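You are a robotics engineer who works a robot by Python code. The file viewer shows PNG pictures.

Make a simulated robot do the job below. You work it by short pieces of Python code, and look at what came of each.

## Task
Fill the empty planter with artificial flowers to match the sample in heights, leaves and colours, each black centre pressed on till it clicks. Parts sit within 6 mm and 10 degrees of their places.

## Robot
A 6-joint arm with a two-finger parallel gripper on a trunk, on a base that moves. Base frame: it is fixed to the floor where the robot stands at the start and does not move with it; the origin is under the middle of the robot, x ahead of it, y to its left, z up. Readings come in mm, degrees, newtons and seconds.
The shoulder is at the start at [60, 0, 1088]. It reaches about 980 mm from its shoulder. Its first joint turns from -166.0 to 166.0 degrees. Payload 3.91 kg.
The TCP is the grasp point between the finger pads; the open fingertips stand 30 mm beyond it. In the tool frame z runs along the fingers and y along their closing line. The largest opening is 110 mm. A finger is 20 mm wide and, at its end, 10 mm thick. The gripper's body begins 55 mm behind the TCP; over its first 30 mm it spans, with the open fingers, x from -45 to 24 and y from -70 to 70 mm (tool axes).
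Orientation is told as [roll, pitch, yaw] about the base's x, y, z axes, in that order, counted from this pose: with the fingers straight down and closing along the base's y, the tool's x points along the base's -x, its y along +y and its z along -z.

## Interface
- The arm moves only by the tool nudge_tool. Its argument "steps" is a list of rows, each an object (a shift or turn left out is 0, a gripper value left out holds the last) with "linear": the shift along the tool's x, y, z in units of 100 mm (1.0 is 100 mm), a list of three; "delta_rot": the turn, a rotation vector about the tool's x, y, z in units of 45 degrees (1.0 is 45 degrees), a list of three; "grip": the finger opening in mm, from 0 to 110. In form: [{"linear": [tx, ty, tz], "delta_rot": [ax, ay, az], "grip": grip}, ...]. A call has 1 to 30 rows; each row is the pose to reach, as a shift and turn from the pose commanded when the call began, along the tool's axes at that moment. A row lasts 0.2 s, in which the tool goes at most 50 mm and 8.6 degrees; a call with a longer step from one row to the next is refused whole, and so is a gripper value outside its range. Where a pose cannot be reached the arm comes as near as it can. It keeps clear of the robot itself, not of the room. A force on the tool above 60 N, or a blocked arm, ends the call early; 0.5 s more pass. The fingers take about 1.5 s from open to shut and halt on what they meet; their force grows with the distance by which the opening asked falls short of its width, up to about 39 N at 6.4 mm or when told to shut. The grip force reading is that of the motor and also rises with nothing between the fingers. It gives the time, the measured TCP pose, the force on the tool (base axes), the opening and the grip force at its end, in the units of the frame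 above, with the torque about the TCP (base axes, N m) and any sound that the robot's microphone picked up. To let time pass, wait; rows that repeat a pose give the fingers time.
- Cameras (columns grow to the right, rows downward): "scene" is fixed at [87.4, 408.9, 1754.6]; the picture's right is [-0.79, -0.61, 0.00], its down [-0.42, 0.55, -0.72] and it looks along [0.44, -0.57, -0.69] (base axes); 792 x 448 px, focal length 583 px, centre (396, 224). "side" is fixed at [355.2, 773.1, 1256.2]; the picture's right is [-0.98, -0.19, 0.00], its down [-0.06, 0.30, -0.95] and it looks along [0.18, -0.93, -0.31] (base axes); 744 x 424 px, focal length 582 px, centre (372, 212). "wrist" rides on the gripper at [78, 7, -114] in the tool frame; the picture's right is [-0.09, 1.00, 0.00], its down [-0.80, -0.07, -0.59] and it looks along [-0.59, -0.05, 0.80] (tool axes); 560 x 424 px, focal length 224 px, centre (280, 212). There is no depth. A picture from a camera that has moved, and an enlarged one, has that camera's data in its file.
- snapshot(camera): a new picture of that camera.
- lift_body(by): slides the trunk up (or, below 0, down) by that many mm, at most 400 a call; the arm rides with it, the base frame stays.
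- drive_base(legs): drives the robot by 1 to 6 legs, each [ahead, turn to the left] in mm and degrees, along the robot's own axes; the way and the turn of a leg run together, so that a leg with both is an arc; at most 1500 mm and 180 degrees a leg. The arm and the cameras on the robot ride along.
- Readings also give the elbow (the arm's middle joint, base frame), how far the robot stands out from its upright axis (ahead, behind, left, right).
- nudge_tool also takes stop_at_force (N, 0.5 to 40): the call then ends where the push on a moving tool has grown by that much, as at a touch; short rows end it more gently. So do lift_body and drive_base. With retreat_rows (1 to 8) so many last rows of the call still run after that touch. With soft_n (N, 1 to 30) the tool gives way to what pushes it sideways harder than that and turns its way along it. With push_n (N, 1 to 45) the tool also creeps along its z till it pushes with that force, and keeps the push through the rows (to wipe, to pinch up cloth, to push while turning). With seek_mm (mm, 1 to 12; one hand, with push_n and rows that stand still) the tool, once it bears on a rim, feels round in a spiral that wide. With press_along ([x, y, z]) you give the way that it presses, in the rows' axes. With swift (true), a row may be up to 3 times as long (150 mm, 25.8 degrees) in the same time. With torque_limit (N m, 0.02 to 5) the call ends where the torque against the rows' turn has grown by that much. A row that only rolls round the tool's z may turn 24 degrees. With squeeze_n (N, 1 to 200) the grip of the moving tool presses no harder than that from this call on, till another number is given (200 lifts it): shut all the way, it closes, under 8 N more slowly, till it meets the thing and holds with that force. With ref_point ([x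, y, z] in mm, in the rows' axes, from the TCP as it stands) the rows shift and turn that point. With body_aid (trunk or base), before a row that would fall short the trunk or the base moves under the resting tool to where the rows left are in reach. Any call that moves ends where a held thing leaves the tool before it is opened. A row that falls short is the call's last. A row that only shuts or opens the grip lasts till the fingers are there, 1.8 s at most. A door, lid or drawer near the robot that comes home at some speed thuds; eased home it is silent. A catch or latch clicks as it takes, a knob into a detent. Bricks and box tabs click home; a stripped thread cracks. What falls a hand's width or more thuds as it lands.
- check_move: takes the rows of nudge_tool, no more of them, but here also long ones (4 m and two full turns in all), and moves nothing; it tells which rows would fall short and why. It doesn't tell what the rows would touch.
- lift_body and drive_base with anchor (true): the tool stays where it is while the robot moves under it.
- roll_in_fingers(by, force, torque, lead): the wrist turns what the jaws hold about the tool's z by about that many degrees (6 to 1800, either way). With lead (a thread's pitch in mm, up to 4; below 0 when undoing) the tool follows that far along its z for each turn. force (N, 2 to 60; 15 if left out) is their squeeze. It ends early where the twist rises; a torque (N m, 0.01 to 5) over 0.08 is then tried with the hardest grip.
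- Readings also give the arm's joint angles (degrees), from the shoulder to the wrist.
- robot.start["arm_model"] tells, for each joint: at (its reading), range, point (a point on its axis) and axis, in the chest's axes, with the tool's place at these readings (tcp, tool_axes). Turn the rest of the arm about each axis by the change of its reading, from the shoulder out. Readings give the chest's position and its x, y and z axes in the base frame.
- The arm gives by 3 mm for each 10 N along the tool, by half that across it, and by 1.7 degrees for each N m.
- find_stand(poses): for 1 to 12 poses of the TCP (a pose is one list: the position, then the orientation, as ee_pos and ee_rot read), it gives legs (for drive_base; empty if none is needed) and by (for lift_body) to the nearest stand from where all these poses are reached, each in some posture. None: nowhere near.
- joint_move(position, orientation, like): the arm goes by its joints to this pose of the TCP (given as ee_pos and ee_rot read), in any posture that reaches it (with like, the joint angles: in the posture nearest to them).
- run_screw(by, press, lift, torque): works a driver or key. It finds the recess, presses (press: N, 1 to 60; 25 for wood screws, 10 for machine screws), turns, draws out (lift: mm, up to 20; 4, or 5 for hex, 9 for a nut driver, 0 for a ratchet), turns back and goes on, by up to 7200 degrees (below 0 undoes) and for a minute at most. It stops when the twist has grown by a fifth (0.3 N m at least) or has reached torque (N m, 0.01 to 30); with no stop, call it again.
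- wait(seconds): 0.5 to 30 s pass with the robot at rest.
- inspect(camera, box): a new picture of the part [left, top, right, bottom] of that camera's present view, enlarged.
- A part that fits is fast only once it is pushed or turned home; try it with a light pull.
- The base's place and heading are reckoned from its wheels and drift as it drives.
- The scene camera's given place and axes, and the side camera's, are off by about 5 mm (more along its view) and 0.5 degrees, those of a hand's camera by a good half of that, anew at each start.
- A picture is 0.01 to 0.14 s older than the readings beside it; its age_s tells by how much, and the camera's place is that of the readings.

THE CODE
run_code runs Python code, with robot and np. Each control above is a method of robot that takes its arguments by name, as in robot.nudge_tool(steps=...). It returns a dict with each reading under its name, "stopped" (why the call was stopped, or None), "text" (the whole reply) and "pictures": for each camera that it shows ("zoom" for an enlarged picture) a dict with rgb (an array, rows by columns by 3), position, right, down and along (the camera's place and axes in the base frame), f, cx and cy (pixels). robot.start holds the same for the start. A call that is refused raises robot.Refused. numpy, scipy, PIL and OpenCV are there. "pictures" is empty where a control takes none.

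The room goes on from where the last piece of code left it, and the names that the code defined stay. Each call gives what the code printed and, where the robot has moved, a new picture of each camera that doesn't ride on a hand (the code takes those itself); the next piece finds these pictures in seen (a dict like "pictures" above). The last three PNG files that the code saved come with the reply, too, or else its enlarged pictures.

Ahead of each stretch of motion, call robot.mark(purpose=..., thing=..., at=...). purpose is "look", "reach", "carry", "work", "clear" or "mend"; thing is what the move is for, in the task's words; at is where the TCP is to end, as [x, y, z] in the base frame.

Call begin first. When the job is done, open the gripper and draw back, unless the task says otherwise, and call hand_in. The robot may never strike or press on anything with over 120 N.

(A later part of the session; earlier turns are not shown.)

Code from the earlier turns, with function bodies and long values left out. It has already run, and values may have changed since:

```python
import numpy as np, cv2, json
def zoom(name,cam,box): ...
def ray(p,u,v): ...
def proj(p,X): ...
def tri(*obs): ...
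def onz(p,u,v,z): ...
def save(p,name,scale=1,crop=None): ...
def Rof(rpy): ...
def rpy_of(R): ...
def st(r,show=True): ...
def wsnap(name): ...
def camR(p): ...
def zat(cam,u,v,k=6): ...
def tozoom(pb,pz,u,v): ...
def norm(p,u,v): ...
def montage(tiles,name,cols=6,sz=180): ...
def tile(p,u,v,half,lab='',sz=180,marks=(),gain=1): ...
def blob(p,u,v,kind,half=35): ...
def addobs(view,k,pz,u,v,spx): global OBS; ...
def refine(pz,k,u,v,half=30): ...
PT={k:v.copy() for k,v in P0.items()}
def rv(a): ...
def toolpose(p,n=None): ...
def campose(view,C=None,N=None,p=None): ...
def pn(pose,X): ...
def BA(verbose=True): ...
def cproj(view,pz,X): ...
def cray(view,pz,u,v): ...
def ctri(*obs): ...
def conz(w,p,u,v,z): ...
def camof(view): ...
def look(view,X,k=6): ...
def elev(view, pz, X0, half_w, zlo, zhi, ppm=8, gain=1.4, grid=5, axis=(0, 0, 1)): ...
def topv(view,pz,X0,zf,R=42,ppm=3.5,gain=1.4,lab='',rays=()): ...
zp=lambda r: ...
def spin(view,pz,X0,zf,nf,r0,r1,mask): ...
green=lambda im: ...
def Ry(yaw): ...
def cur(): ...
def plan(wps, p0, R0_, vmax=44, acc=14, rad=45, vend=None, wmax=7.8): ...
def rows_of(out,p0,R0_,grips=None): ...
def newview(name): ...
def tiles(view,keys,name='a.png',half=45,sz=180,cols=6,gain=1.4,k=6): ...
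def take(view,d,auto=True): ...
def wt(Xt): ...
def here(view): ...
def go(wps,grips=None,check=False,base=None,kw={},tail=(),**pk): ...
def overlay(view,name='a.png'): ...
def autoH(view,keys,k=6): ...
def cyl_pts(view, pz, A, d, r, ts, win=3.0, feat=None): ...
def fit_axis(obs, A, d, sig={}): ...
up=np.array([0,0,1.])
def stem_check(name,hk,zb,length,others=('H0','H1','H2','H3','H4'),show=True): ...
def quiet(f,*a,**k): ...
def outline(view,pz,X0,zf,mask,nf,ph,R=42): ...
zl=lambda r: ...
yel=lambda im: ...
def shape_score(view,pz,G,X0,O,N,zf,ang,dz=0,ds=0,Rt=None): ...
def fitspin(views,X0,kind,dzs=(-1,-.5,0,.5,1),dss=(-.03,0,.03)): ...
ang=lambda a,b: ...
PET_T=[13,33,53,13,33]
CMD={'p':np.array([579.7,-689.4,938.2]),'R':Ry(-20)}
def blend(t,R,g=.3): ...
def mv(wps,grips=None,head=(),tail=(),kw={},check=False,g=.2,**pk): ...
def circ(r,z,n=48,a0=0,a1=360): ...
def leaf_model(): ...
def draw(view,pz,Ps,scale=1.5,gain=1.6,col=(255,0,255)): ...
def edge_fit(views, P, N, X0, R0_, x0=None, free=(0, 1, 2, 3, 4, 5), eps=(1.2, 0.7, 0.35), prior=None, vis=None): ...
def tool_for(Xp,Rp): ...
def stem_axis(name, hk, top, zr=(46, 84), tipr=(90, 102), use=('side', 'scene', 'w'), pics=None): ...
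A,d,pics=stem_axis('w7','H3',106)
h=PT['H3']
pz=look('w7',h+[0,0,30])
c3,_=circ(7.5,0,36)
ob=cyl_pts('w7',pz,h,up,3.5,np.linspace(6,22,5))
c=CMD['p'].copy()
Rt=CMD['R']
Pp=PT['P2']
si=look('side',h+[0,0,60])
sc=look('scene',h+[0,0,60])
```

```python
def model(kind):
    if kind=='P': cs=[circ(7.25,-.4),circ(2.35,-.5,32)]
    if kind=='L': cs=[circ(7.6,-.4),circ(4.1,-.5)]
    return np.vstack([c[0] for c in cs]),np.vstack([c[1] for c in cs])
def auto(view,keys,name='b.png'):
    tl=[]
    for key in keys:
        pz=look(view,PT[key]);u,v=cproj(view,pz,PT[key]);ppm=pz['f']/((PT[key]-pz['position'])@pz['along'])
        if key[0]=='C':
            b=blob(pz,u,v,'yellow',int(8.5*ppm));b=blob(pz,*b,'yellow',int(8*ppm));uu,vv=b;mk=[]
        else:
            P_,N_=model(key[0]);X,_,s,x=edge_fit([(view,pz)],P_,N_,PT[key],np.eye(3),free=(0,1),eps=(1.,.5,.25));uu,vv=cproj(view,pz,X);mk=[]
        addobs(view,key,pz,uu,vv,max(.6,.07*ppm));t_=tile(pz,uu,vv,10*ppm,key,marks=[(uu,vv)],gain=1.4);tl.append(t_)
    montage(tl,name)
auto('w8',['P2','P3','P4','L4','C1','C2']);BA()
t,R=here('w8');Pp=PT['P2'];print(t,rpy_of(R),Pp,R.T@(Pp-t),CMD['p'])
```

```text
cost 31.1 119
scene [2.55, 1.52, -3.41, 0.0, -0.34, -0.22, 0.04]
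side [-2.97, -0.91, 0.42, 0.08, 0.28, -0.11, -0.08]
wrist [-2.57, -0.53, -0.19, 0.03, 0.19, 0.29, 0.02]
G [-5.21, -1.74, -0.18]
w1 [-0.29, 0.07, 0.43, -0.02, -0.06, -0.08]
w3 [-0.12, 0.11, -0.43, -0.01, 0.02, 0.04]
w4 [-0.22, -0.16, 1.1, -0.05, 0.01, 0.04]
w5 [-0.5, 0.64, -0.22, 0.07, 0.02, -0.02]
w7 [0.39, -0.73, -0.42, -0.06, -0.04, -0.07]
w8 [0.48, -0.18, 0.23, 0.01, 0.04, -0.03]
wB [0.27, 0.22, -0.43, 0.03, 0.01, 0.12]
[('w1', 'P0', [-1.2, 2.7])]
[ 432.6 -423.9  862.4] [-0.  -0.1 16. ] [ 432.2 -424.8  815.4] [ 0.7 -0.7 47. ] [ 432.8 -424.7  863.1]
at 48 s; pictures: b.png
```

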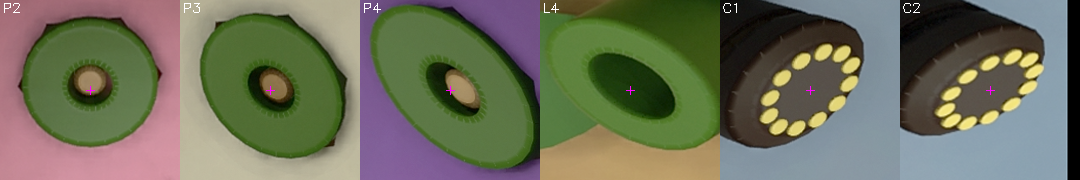

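```python
from scipy.signal import fftconvolve
def hough(view,pz,X0,radii,rng=3.,ppm=20,Rp=np.eye(3),wts=None):
    R_=max(radii)+rng+1.5;n=int(2*R_*ppm)//2*2+1;g=(np.arange(n)-n//2)/ppm;xx,yy=np.meshgrid(g,g)
    uv=(cproj(view,pz,np.array(X0)+xx[...,None]*Rp[:,0]+yy[...,None]*Rp[:,1])-.5).astype(np.float32)
    im=cv2.remap(np.sqrt(pz['rgb'].astype(np.float32))*16,uv[...,0],uv[...,1],cv2.INTER_CUBIC,borderMode=cv2.BORDER_REPLICATE);im=cv2.GaussianBlur(im,(0,0),ppm*.1)
    gy,gx=np.gradient(im,axis=(0,1));Jxx,Jxy,Jyy=(gx*gx).sum(2),(gx*gy).sum(2),(gy*gy).sum(2);m=np.sqrt(Jxx+Jyy)+1e-6;w=np.tanh(m*ppm/90)/m**2
    tot=0;k=int(rng*ppm)
    for i,r in enumerate(radii):
        best=None
        for dr in(-.2,-.1,0,.1,.2):
            rr=np.hypot(xx,yy)+1e-9;K=np.exp(-.5*((rr-r-dr)/.07)**2);K/=K.sum();cx,cy=xx/rr,yy/rr
            s=fftconvolve(Jxx*w,K*cx*cx,'same')+2*fftconvolve(Jxy*w,K*cx*cy,'same')+fftconvolve(Jyy*w,K*cy*cy,'same');s=s[n//2-k:n//2+k+1,n//2-k:n//2+k+1]
            best=s if best is None else np.maximum(best,s)
        tot=tot+best*(1 if wts is None else wts[i])
    j,i=np.unravel_index(np.argmax(tot),tot.shape)
    return np.array(X0)+(i-k)/ppm*Rp[:,0]+(j-k)/ppm*Rp[:,1],tot.max()
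RAD={'P':[7.3,2.35],'L':[7.7,4.1],'H':[7.5,4.0]}
def auto(view,keys,name='b.png'):
    tl=[]
    for key in keys:
        pz=look(view,PT[key]);u,v=cproj(view,pz,PT[key]);ppm=pz['f']/((PT[key]-pz['position'])@pz['along'])
        if key[0]=='C':
            b=blob(pz,u,v,'yellow',int(8.5*ppm));b=blob(pz,*b,'yellow',int(8*ppm));uu,vv=b
        else:
            dz=np.array([0,0,0 if key[0]=='H' else .3]);X,s=hough(view,pz,PT[key]-dz,RAD[key[0]]);uu,vv=cproj(view,pz,X+dz)
        addobs(view,key,pz,uu,vv,max(.6,.07*ppm));t_=tile(pz,uu,vv,10*ppm,key,marks=[(uu,vv)],gain=1.4);tl.append(t_)
    if name: montage(tl,name)
auto('w8',['P2','P3','P4','L4','C1','C2']);BA()
t,R=here('w8');Pp=PT['P2'];print(t,rpy_of(R),Pp,R.T@(Pp-t),CMD['p'])
```

```text
cost 28.4 119
scene [2.31, 1.54, -3.45, -0.0, -0.32, -0.24, 0.05]
side [-2.77, -1.08, 0.71, 0.08, 0.28, -0.13, -0.1]
wrist [-2.39, -0.56, -0.33, -0.0, 0.19, 0.28, 0.07]
G [-4.96, -1.73, -0.18]
w1 [-0.31, 0.05, 0.39, -0.01, -0.05, -0.09]
w3 [-0.13, 0.09, -0.46, -0.01, 0.03, 0.04]
w4 [-0.23, -0.19, 1.06, -0.05, 0.01, 0.03]
w5 [-0.49, 0.64, -0.27, 0.06, -0.02, -0.0]
w7 [0.37, -0.74, -0.44, -0.06, -0.04, -0.08]
w8 [0.56, -0.19, 0.36, 0.02, 0.04, -0.02]
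wB [0.25, 0.31, -0.42, 0.04, 0.02, 0.11]
[('w1', 'P0', [-1.1, 2.7])]
[ 432.7 -423.9  862.5] [-0.  -0.1 16. ] [ 432.1 -424.8  815.4] [ 1.  -0.7 47.1] [ 432.8 -424.7  863.1]
at 48 s; pictures: b.png
```

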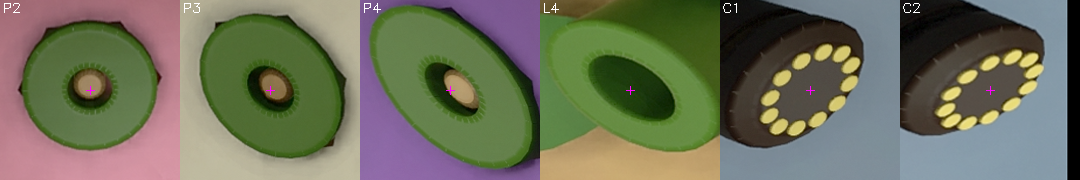

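```python
blend(t,R,.5)
mv([(Pp+[0,0,28],Ry(16))],vmax=12,acc=5,tail=[0],kw=dict(squeeze_n=7))
newview('w9');pf=zat('wrist',280,180,3.5);save((255*(pf['rgb']/255.)**(1/1.3)).astype(np.uint8),'a.png',1.5);si=look('side',Pp);sc=look('scene',Pp);save(si,'b.png');save(sc,'c.png')
```

```text
5 rows {'stopped': None, 'clock': 50.3, 'ee_pos': [432.1, -424.7, 844.2], 'ee_rot': [0.0, 0.1, 15.9], 'force': [-0.6, -0.5, -0.6], 'torque': [-0.01, -0.03, 0.0], 'opening': 49.4, 'grip_force': 5.9}
  off [0.0, 0.1, 0.8]
w9 tool [433.14, -426.12, 844.5] [-0.04, 0.0, 16.0] 0.021
at 50 s; pictures: scene, side, a.png, b.png, c.png
```

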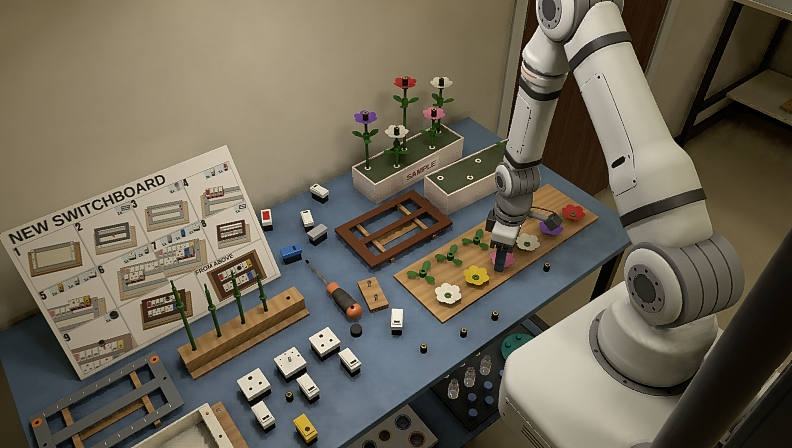

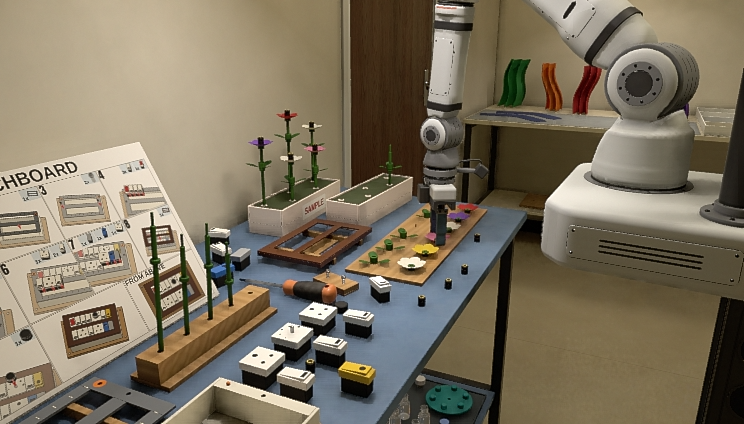

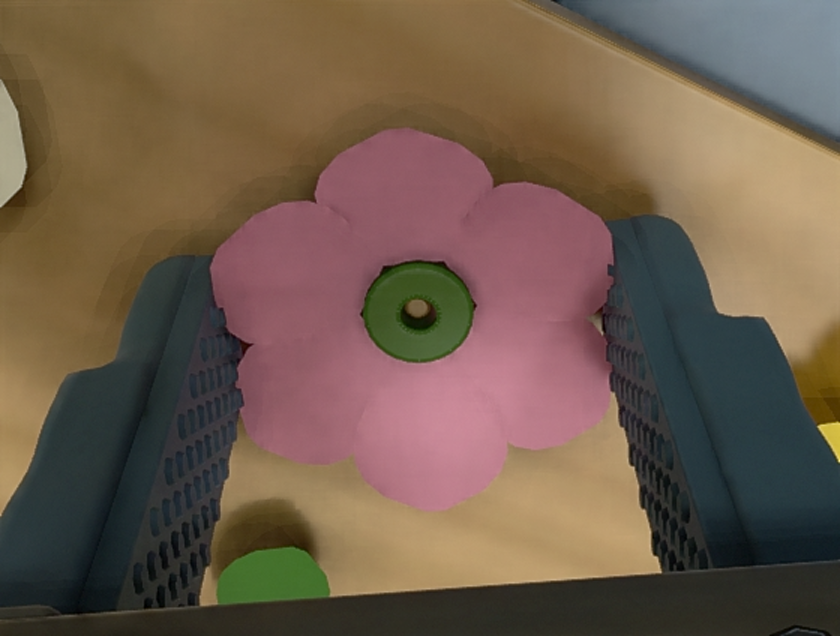

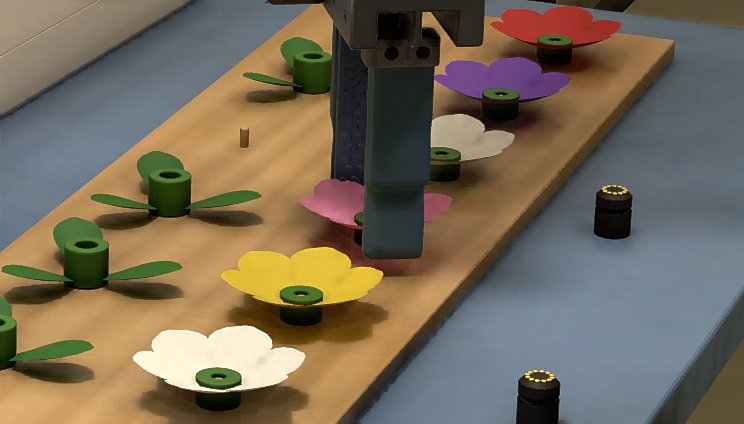

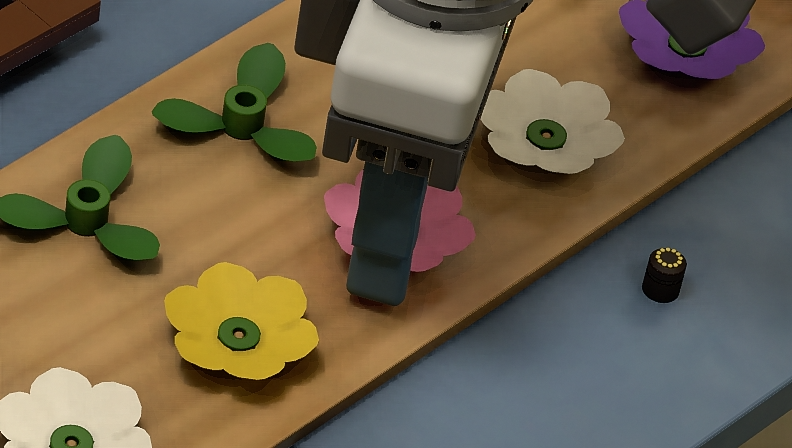

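```python
auto('w9',['P3','L4','C1'],None);BA(False);t,R=here('w9');Pp=PT['P2']
pz=look('w9',Pp);X,s=hough('w9',pz,Pp-[0,0,.3],RAD['P']);X=X+[0,0,.3];print(t,X,Pp,R.T@(X-t))
HELD={'p':R.T@(X-t),'R':R.T@rv([0,0,16])}
h=PT['H3'];tip=h+[-.1,-.35,106]
tp,Rt=tool_for(tip+[0,0,9+5],rv([0,0,PET_T[3]]));print(tp,rpy_of(Rt))
robot.mark(purpose='carry',thing='pink petals',at=(tp-[0,0,23]).tolist())
c=CMD['p']
mv([(c+[0,0,16],CMD['R'],1),(c+[0,0,150],None,100),(tp+[0,0,25],Rt,22),(tp,Rt)],vmax=40,acc=9)
newview('w10');overlay('w10');si=look('side',tip);sc=look('scene',tip-[0,0,20]);save(elev('side',si,tip,40,-30,30,ppm=12)[0],'b.png');save(sc,'c.png')
```

```text
[ 432.4 -425.1  844. ] [ 433.5 -425.   814.6] [ 432.9 -425.2  814.6] [-1.1 -0.2 29.4]
[ 579.1 -689.9 1009.5] [ 0. -0. 13.]
17 rows {'stopped': None, 'clock': 54.2, 'ee_pos': [579.2, -689.7, 1008.9], 'ee_rot': [-0.2, 0.1, 13.0], 'force': [0.0, 0.6, 0.2], 'torque': [0.0, 0.0, -0.02], 'opening': 49.3, 'grip_force': 6.7}
  off [0.1, 0.2, -0.6]
w10 tool [578.89, -690.29, 1008.25] [-0.09, 0.12, 13.16] 0.031
at 54 s; pictures: scene, side, a.png, b.png, c.png
```

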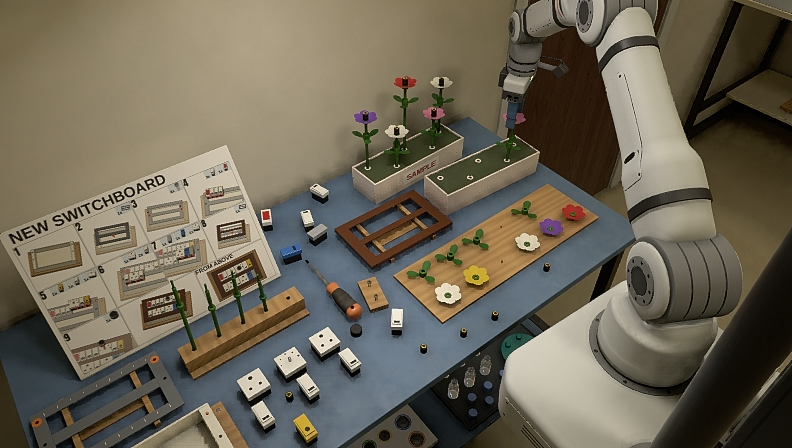

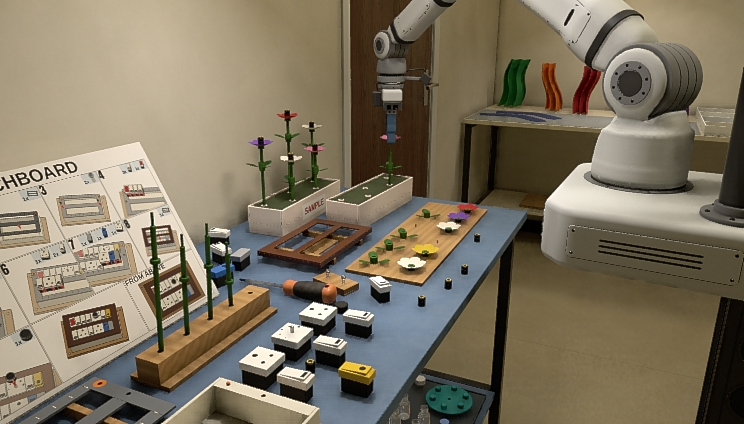

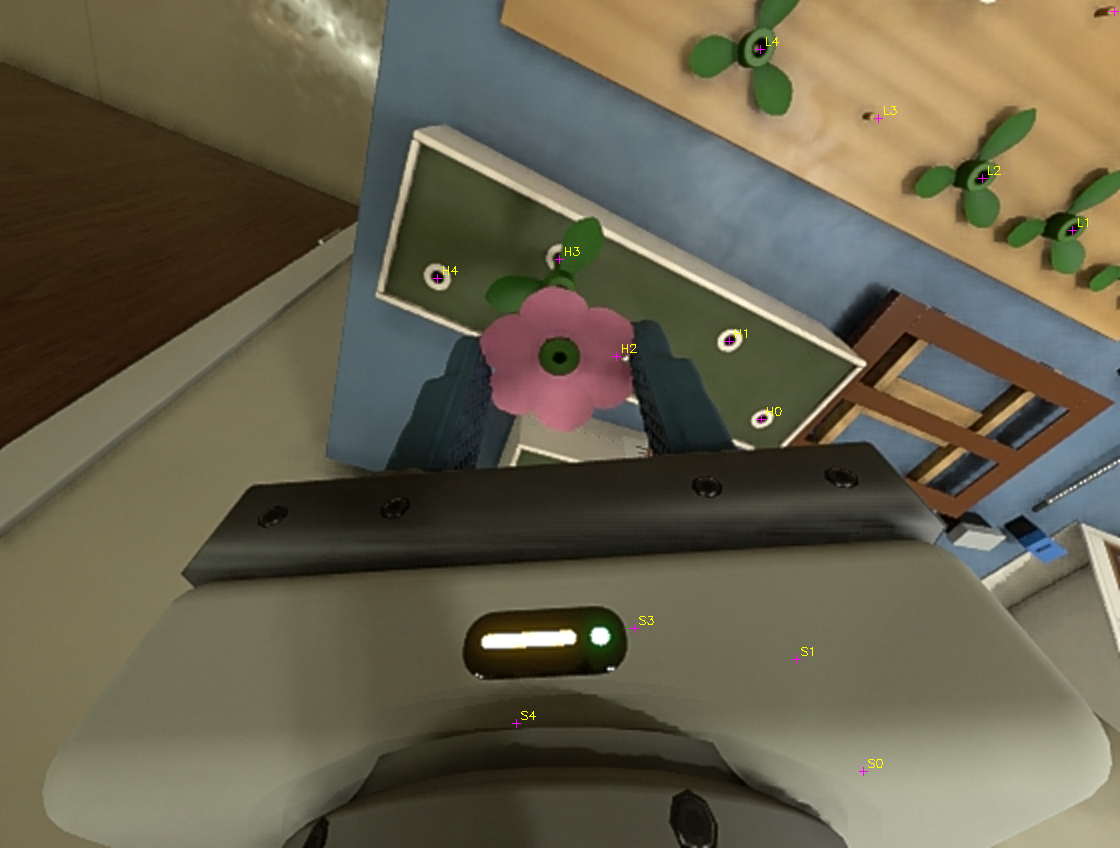

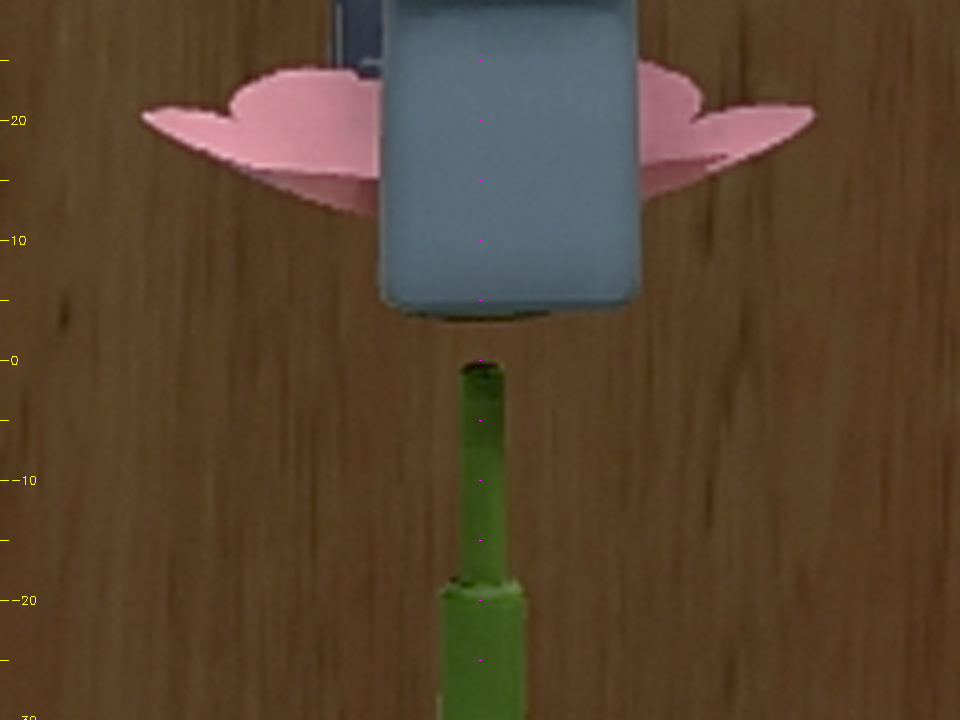

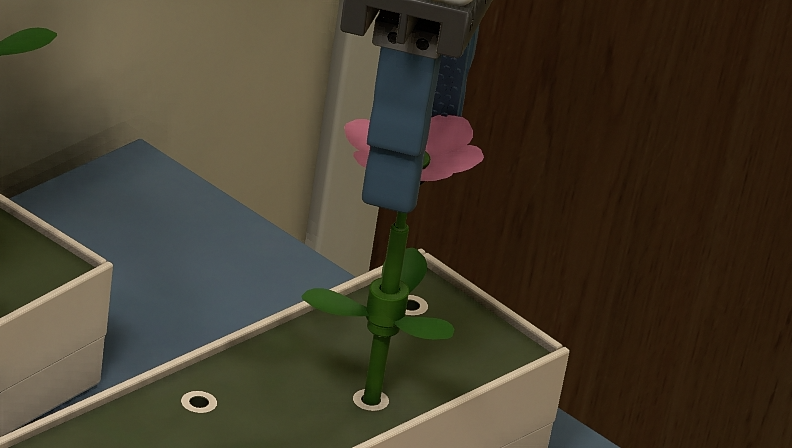

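```python
auto('w10',['H0','H1','H4','L4','L2'],None);BA(False);t,R=here('w10');h=PT['H3']
Xg=t+R@HELD['p'];pz=look('w10',Xg+[0,0,-15],4.5);X,s=hough('w10',pz,Xg-[0,0,.3],RAD['P']);X=X+[0,0,.3];print('tool',t,rpy_of(R),'hub',np.round(X,2).tolist(),R.T@(X-t),'hole',h)
pics={'side':si,'scene':sc}
A,d,_=stem_axis('w10','H3',105.5,zr=(61,83),tipr=None,use=('side','scene'),pics=pics)
pw=look('w10',h+[0,0,30]);ob=cyl_pts('w10',pw,h,up,3.5,np.linspace(2,12,4),win=1.5);print([(round(o[2],2),round(o[3],2)) for o in ob],ob[0][6])
c,_=circ(7.8,0,36);c3,_=circ(7.5,0,36)
save(draw('w10',pw,np.vstack([c+h+[0,0,43],c+h+[0,0,55.5],c3+h,circ(2.35,0,16)[0]+X,circ(7.3,0,36)[0]+X]),scale=2),'a.png')
```

```text
tool [ 579.3 -690.2 1008.3] [-0.1  0.1 13.2] hub [580.33, -690.3, 978.85] [-1.  -0.2 29.4] hole [ 580.2 -689.6  860. ]
hole [0.04, 0.03] w 0.0
scene [-0.17, 0.16, 0.16, 0.11, 0.01, 0.01, -0.14, -0.14] w 7.5
side [-0.12, -0.02, 0.01, 0.08, 0.13, -0.09, -0.04, 0.04] w 7.32
tip [579.53, -688.76, 965.51] lean [-0.4, 0.42, 57.3] off hole [-0.69, 0.8, 105.5]
[(np.float64(0.72), np.float64(6.85)), (np.float64(0.6), np.float64(6.5)), (np.float64(0.2), np.float64(6.9)), (np.float64(0.45), np.float64(6.5))] [ 0.2 -1.   0. ]
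at 54 s; pictures: a.png
```

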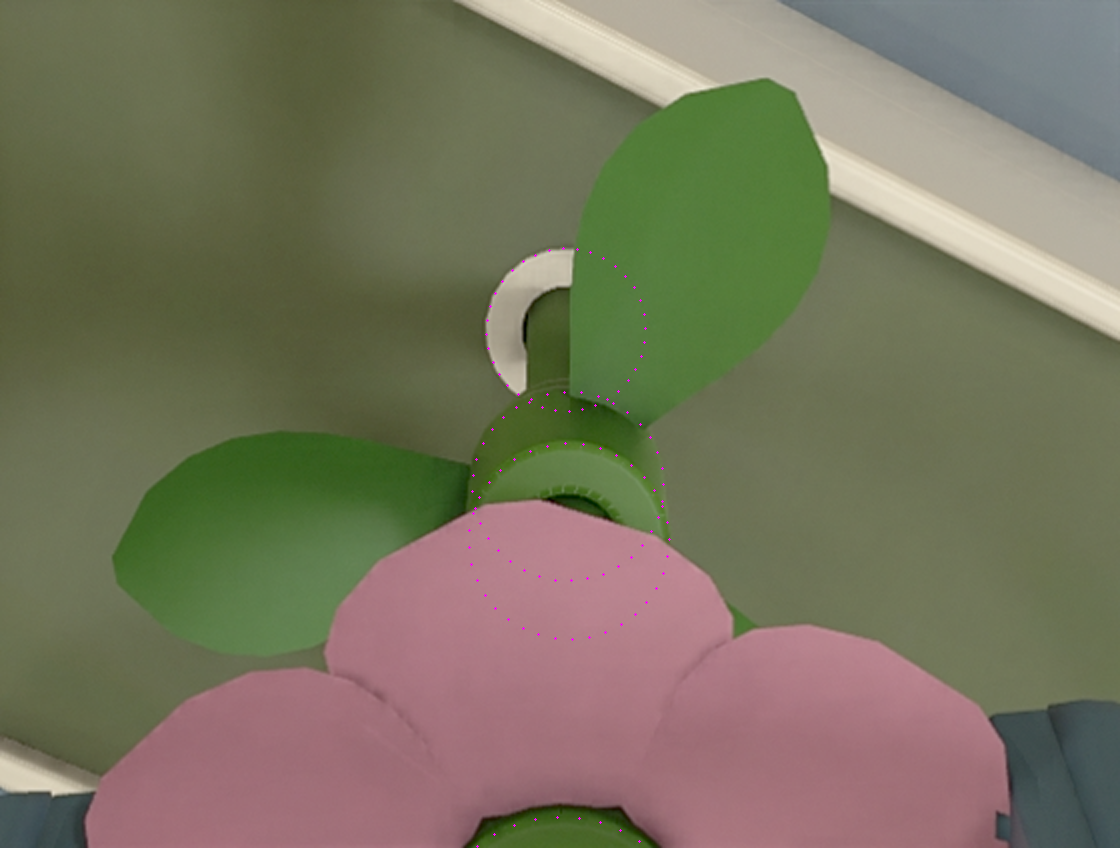

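```python
c=CMD['p']+[-.35,.7,0];Rt=CMD['R']
mv([(c+[0,0,-2],Rt,1),(c+[0,0,-22.3],Rt)],vmax=3,acc=2,kw=dict(stop_at_force=2.5))
newview('w11');save(look('w11',tip,4),'a.png',1.5);si=look('side',tip);save(elev('side',si,tip,40,-40,20,ppm=12)[0],'b.png')
```

```text
9 rows {'stopped': None, 'clock': 56.3, 'ee_pos': [578.6, -689.9, 986.9], 'ee_rot': [-0.2, 0.1, 13.0], 'force': [-0.1, -0.2, -0.1], 'torque': [-0.01, 0.0, -0.01], 'opening': 49.3, 'grip_force': 6.2}
  off [-0.2, -0.7, -0.1]
w11 tool [577.75, -689.88, 986.93] [-0.13, -0.01, 13.18] 0.028
at 56 s; pictures: scene, side, a.png, b.png
```

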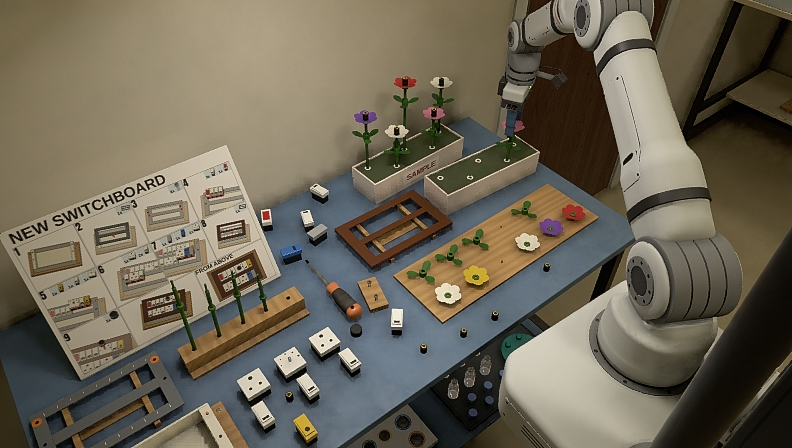

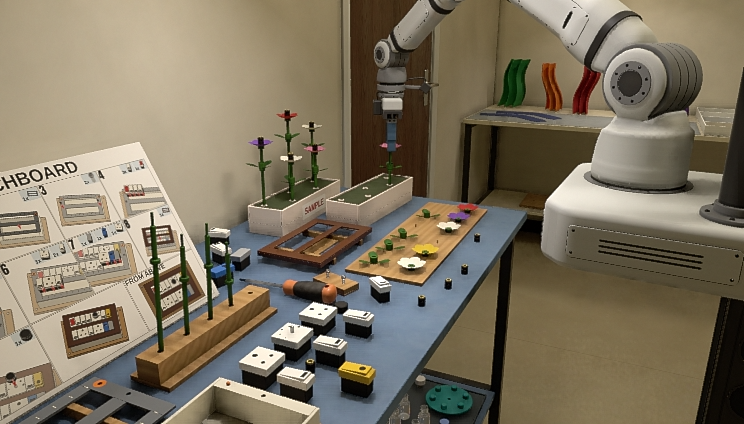

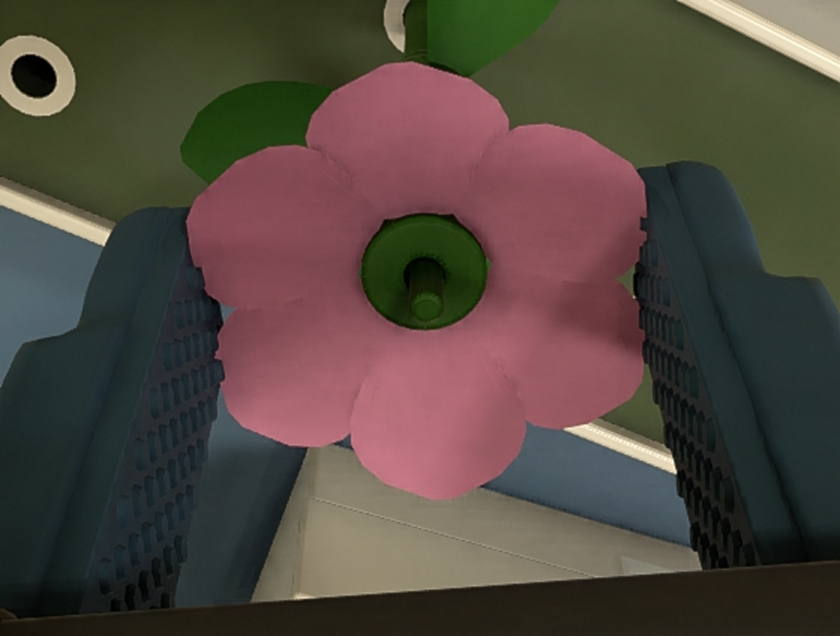

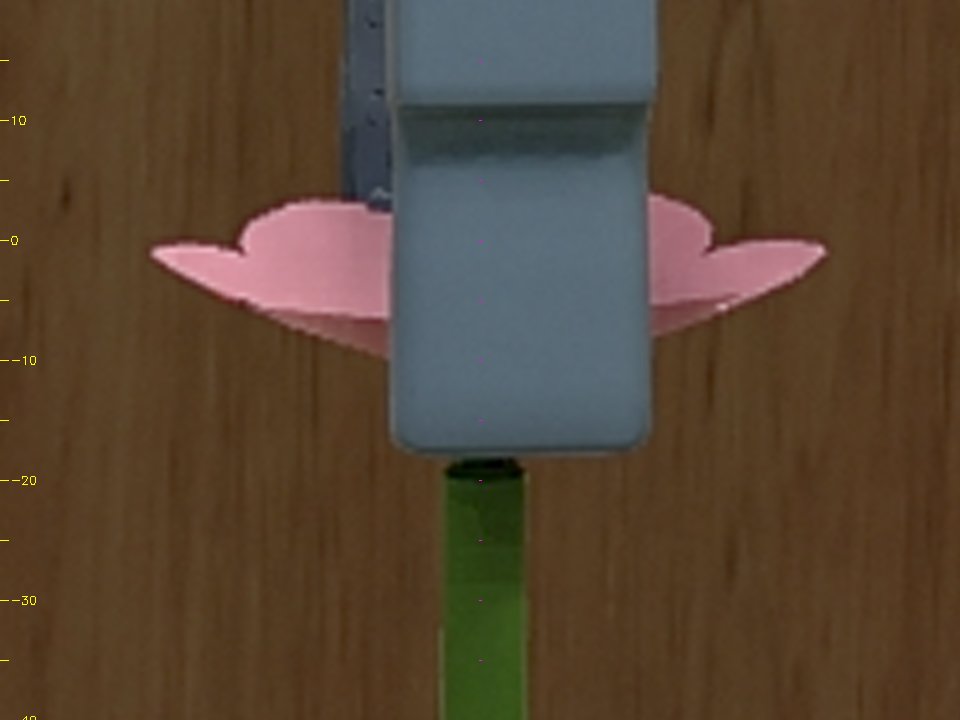

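```python
c=CMD['p'].copy();Rt=CMD['R'];C=PT['C0'];print(C)
mv([(c+[0,0,-1.3],Rt)],tail=[60],vmax=3,acc=3)
robot.mark(purpose='reach',thing='black centre',at=(C+[0,0,19]).tolist())
c=CMD['p'].copy()
mv([(c+[0,0,18],Rt,1),(c+[0,0,45],None,25),(C+[0,0,130],Ry(13),70),(C+[0,0,40],Ry(13))],grips=[(1.8,26)],vmax=44,acc=11)
newview('w12');overlay('w12')
si=look('side',h+[0,0,70]);sc=look('scene',h+[0,0,70]);save(np.hstack([elev('side',si,h,45,-10,120,ppm=6)[0],elev('scene',sc,h,45,-10,120,ppm=6)[0]]),'c.png')
```

```text
[ 348.  -473.8  814.7]
3 rows {'stopped': None, 'clock': 57.1, 'ee_pos': [579.4, -689.4, 985.4], 'ee_rot': [-0.2, 0.1, 13.0], 'force': [0.7, -0.8, -0.6], 'torque': [0.02, 0.0, 0.01], 'opening': 60.3, 'grip_force': 0.1}
  off [0.6, -0.1, -0.3]
16 rows {'stopped': None, 'clock': 60.7, 'ee_pos': [348.1, -474.7, 855.2], 'ee_rot': [-0.1, 0.0, 13.0], 'force': [-0.6, -0.1, -0.1], 'torque': [-0.03, -0.01, 0.02], 'opening': 25.3, 'grip_force': 0.1}
  off [0.1, -0.9, 0.5]
w12 tool [347.91, -474.38, 854.56] [-0.01, 0.03, 13.18] 0.038
at 61 s; pictures: scene, side, a.png, c.png
```

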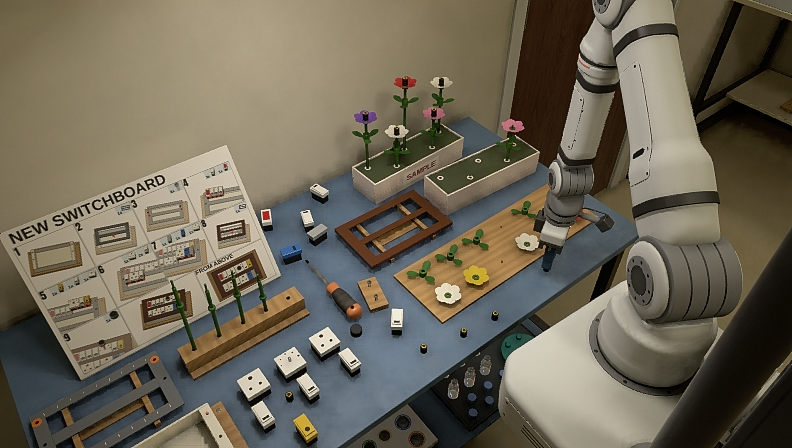

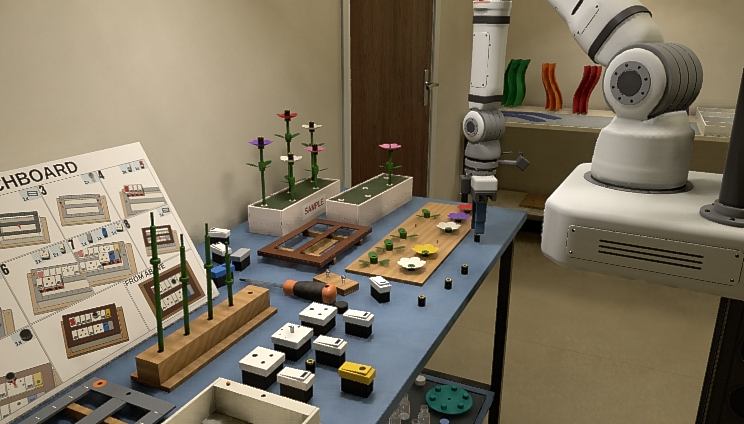

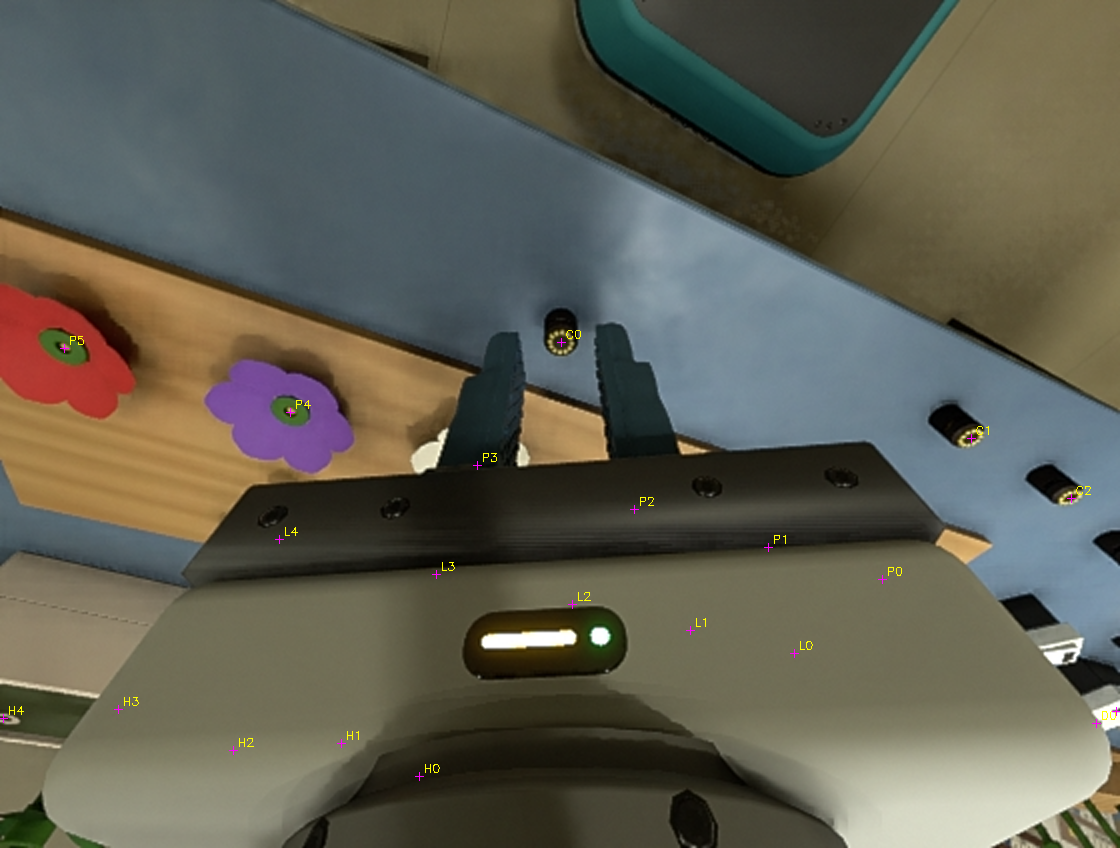

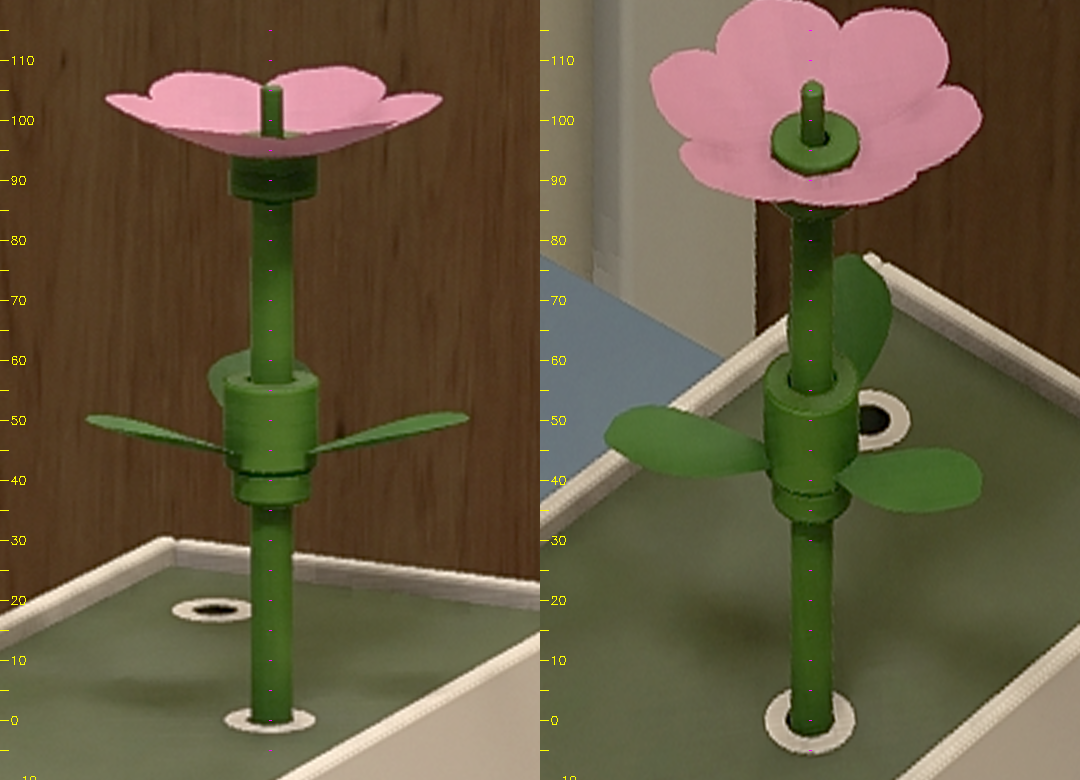

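```python
auto('w12',['C0','P4','P5','C1'],None);BA(False);t,R=here('w12');C=PT['C0'];print(t,C,R.T@(C-t));blend(t,R,.5)
mv([(C+[0,0,19],Ry(13))],vmax=12,acc=5,tail=[0],kw=dict(squeeze_n=32))
newview('w13');auto('w13',['P4','P5','C1'],None);BA(False);t,R=here('w13');C=PT['C0']
def captop(view,Xg):
    pz=look(view,Xg);u,v=cproj(view,pz,Xg);ppm=pz['f']/((Xg-pz['position'])@pz['along'])
    b=blob(pz,u,v,'yellow',int(7.5*ppm));b=blob(pz,*b,'yellow',int(6.5*ppm));return conz(view,pz,*b,Xg[2]),pz
X,pz=captop('w13',C);print(X,C,R.T@(X-t));save(draw('w13',pz,np.vstack([X,circ(6.7,-17.5)[0]+X,circ(6.7,-2.7)[0]+X])),'a.png')
si=look('side',C);save(elev('side',si,C,25,-25,15,ppm=14)[0],'b.png')
```

```text
[ 348.  -474.3  854.4] [ 348.  -473.8  814.7] [-0.2  0.5 39.7]
6 rows {'stopped': None, 'clock': 62.8, 'ee_pos': [348.6, -474.1, 834.7], 'ee_rot': [-0.1, 0.0, 13.0], 'force': [-0.4, -0.7, 0.6], 'torque': [0.0, 0.03, -0.02], 'opening': 12.8, 'grip_force': 28.0}
  off [0.6, -0.3, 1.0]
w13 tool [347.69, -472.37, 833.76] [0.08, 0.02, 13.19] 0.035
[ 347.6 -474.3  815.1] [ 347.7 -473.5  815.1] [ 0.5 -0.9 18.8]
at 63 s; pictures: scene, side, a.png, b.png
```

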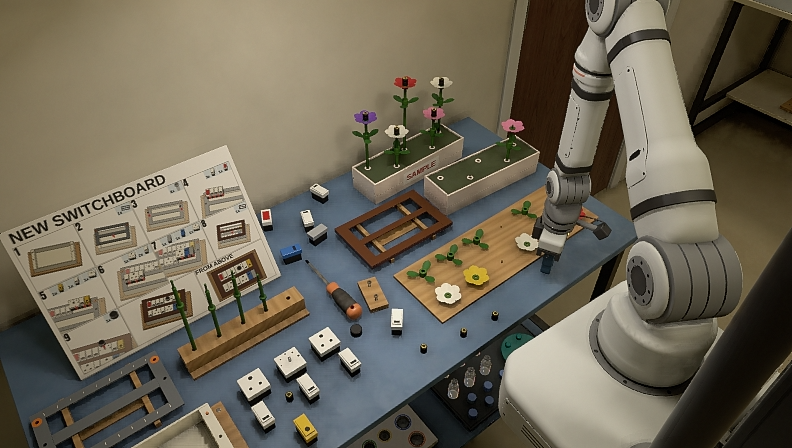

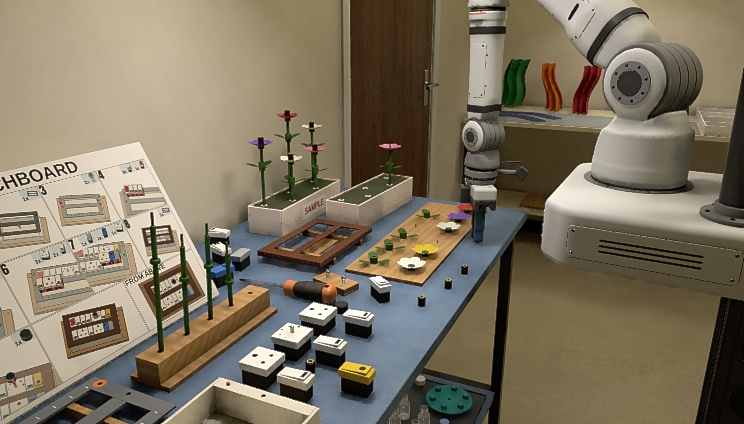

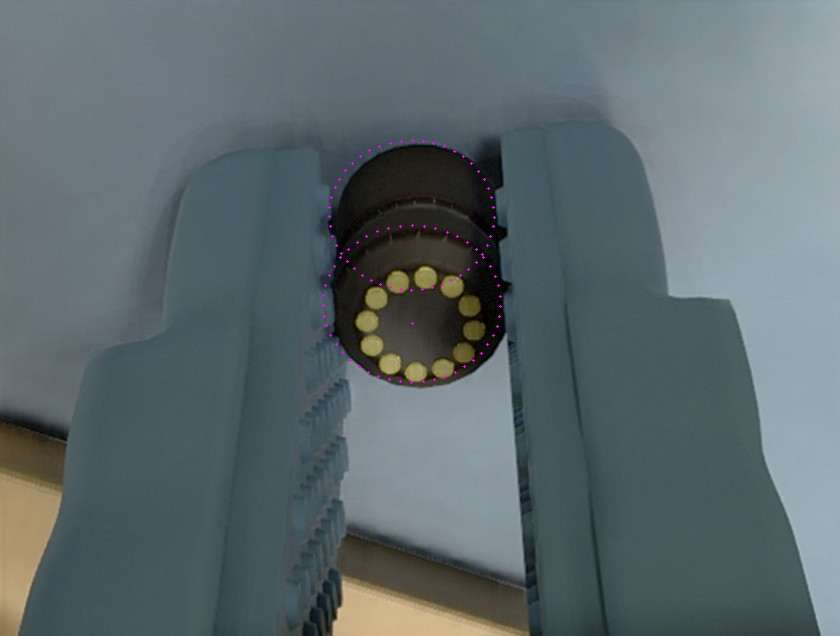

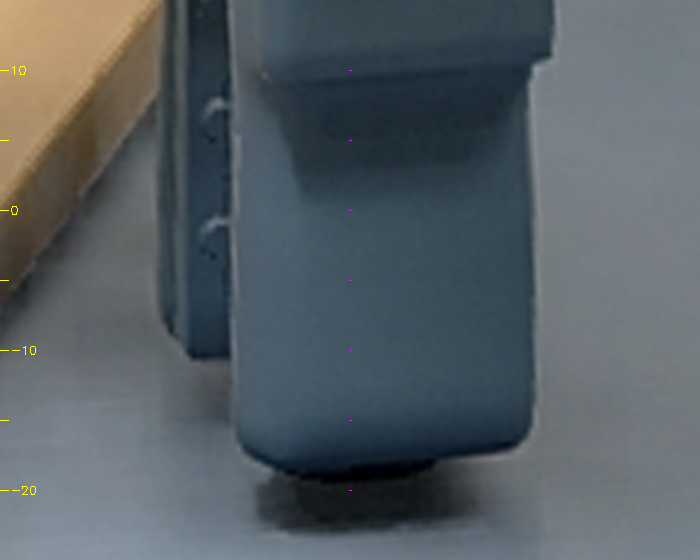

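```python
def captop(view,Xg,pz=None):
    pz=pz or look(view,Xg);ppm=16;R_=9;g=(np.arange(2*R_*ppm)+.5)/ppm-R_;xx,yy=np.meshgrid(g,g)
    uv=(cproj(view,pz,Xg+np.stack([xx,yy,0*xx],-1))-.5).astype(np.float32);im=cv2.remap(pz['rgb'],uv[...,0],uv[...,1],cv2.INTER_CUBIC).astype(np.float32)
    s=np.sqrt(np.clip(np.minimum(im[...,0],im[...,1])-im[...,2],0,None));s=s*(im[...,1]<1.2*im[...,0])*(im[...,1]>.75*im[...,0])
    rr=np.hypot(xx,yy);K=np.exp(-.5*((rr-4.1)/.45)**2);K=K/K.sum();K2=((rr<2.8)|((rr>5.3)&(rr<6.2)))*1.;K2/=K2.sum()
    sc_=fftconvolve(s,K-K2,'same');sc_[rr>4.5]=-9;j,i=np.unravel_index(np.argmax(sc_),sc_.shape)
    return Xg+[g[i]+.5/ppm*-1+.5/ppm,g[j],0],pz
X,pz=captop('w13',C);print(X,C,R.T@(X-t));save(draw('w13',pz,np.vstack([X,circ(4.1,0,24)[0]+X,circ(6.6,-17.2)[0]+X,circ(6.7,-2.7)[0]+X])),'d.png')
HELD={'p':R.T@(X-t),'R':R.T@np.eye(3)}
h=PT['H3'];tip=h+[-.25,0,105.5]
tp,Rt=tool_for(tip+[0,0,17.5+15],np.eye(3));print(tp,rpy_of(Rt))
robot.mark(purpose='carry',thing='black centre',at=(tp-[0,0,24]).tolist())
c=CMD['p']
mv([(c+[0,0,12],CMD['R'],1),(c+[0,0,170],None,130),(tp+[0,0,20],Rt,18),(tp,Rt)],vmax=44,acc=10)
newview('w14');auto('w14',['H0','H1','H4','L4','L2'],None);BA(False);t,R=here('w14');h=PT['H3']
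X,pz=captop('w14',t+R@HELD['p']);print('cap',X,R.T@(X-t),'tool',t,rpy_of(R),'tip',h+[-.25,0,105.5])
pw=look('w14',tip+[0,0,8]);save(draw('w14',pw,np.vstack([X,circ(6.6,-17.2)[0]+X,circ(2,0,16)[0]+h+[-.25,0,105.2]]),scale=2),'a.png')
si=look('side',tip);sc=look('scene',tip);save(np.hstack([elev('side',si,tip,22,-25,35,ppm=12)[0],elev('scene',sc,tip,22,-25,35,ppm=12)[0]]),'b.png')
```

```text
[ 347.8 -473.6  815.1] [ 347.7 -473.5  815.1] [ 0.2 -0.2 18.8]
[ 579.8 -689.3 1017.2] [ 0.   0.  13.2]
17 rows {'stopped': None, 'clock': 66.7, 'ee_pos': [580.0, -689.8, 1017.4], 'ee_rot': [0.1, -0.1, 13.0], 'force': [0.3, -0.5, -0.1], 'torque': [0.0, 0.03, -0.01], 'opening': 12.8, 'grip_force': 27.9}
  off [0.2, -0.5, 0.2]
w14 tool [580.04, -688.3, 1016.34] [0.05, 0.11, 13.18] 0.046
cap [ 579.6 -689.9  998.1] [ 0.2 -0.2 18.8] tool [ 579.7 -689.7 1016.9] [ 0.   0.1 13.2] tip [ 579.6 -689.3  966. ]
at 67 s; pictures: scene, side, d.png, a.png, b.png
```

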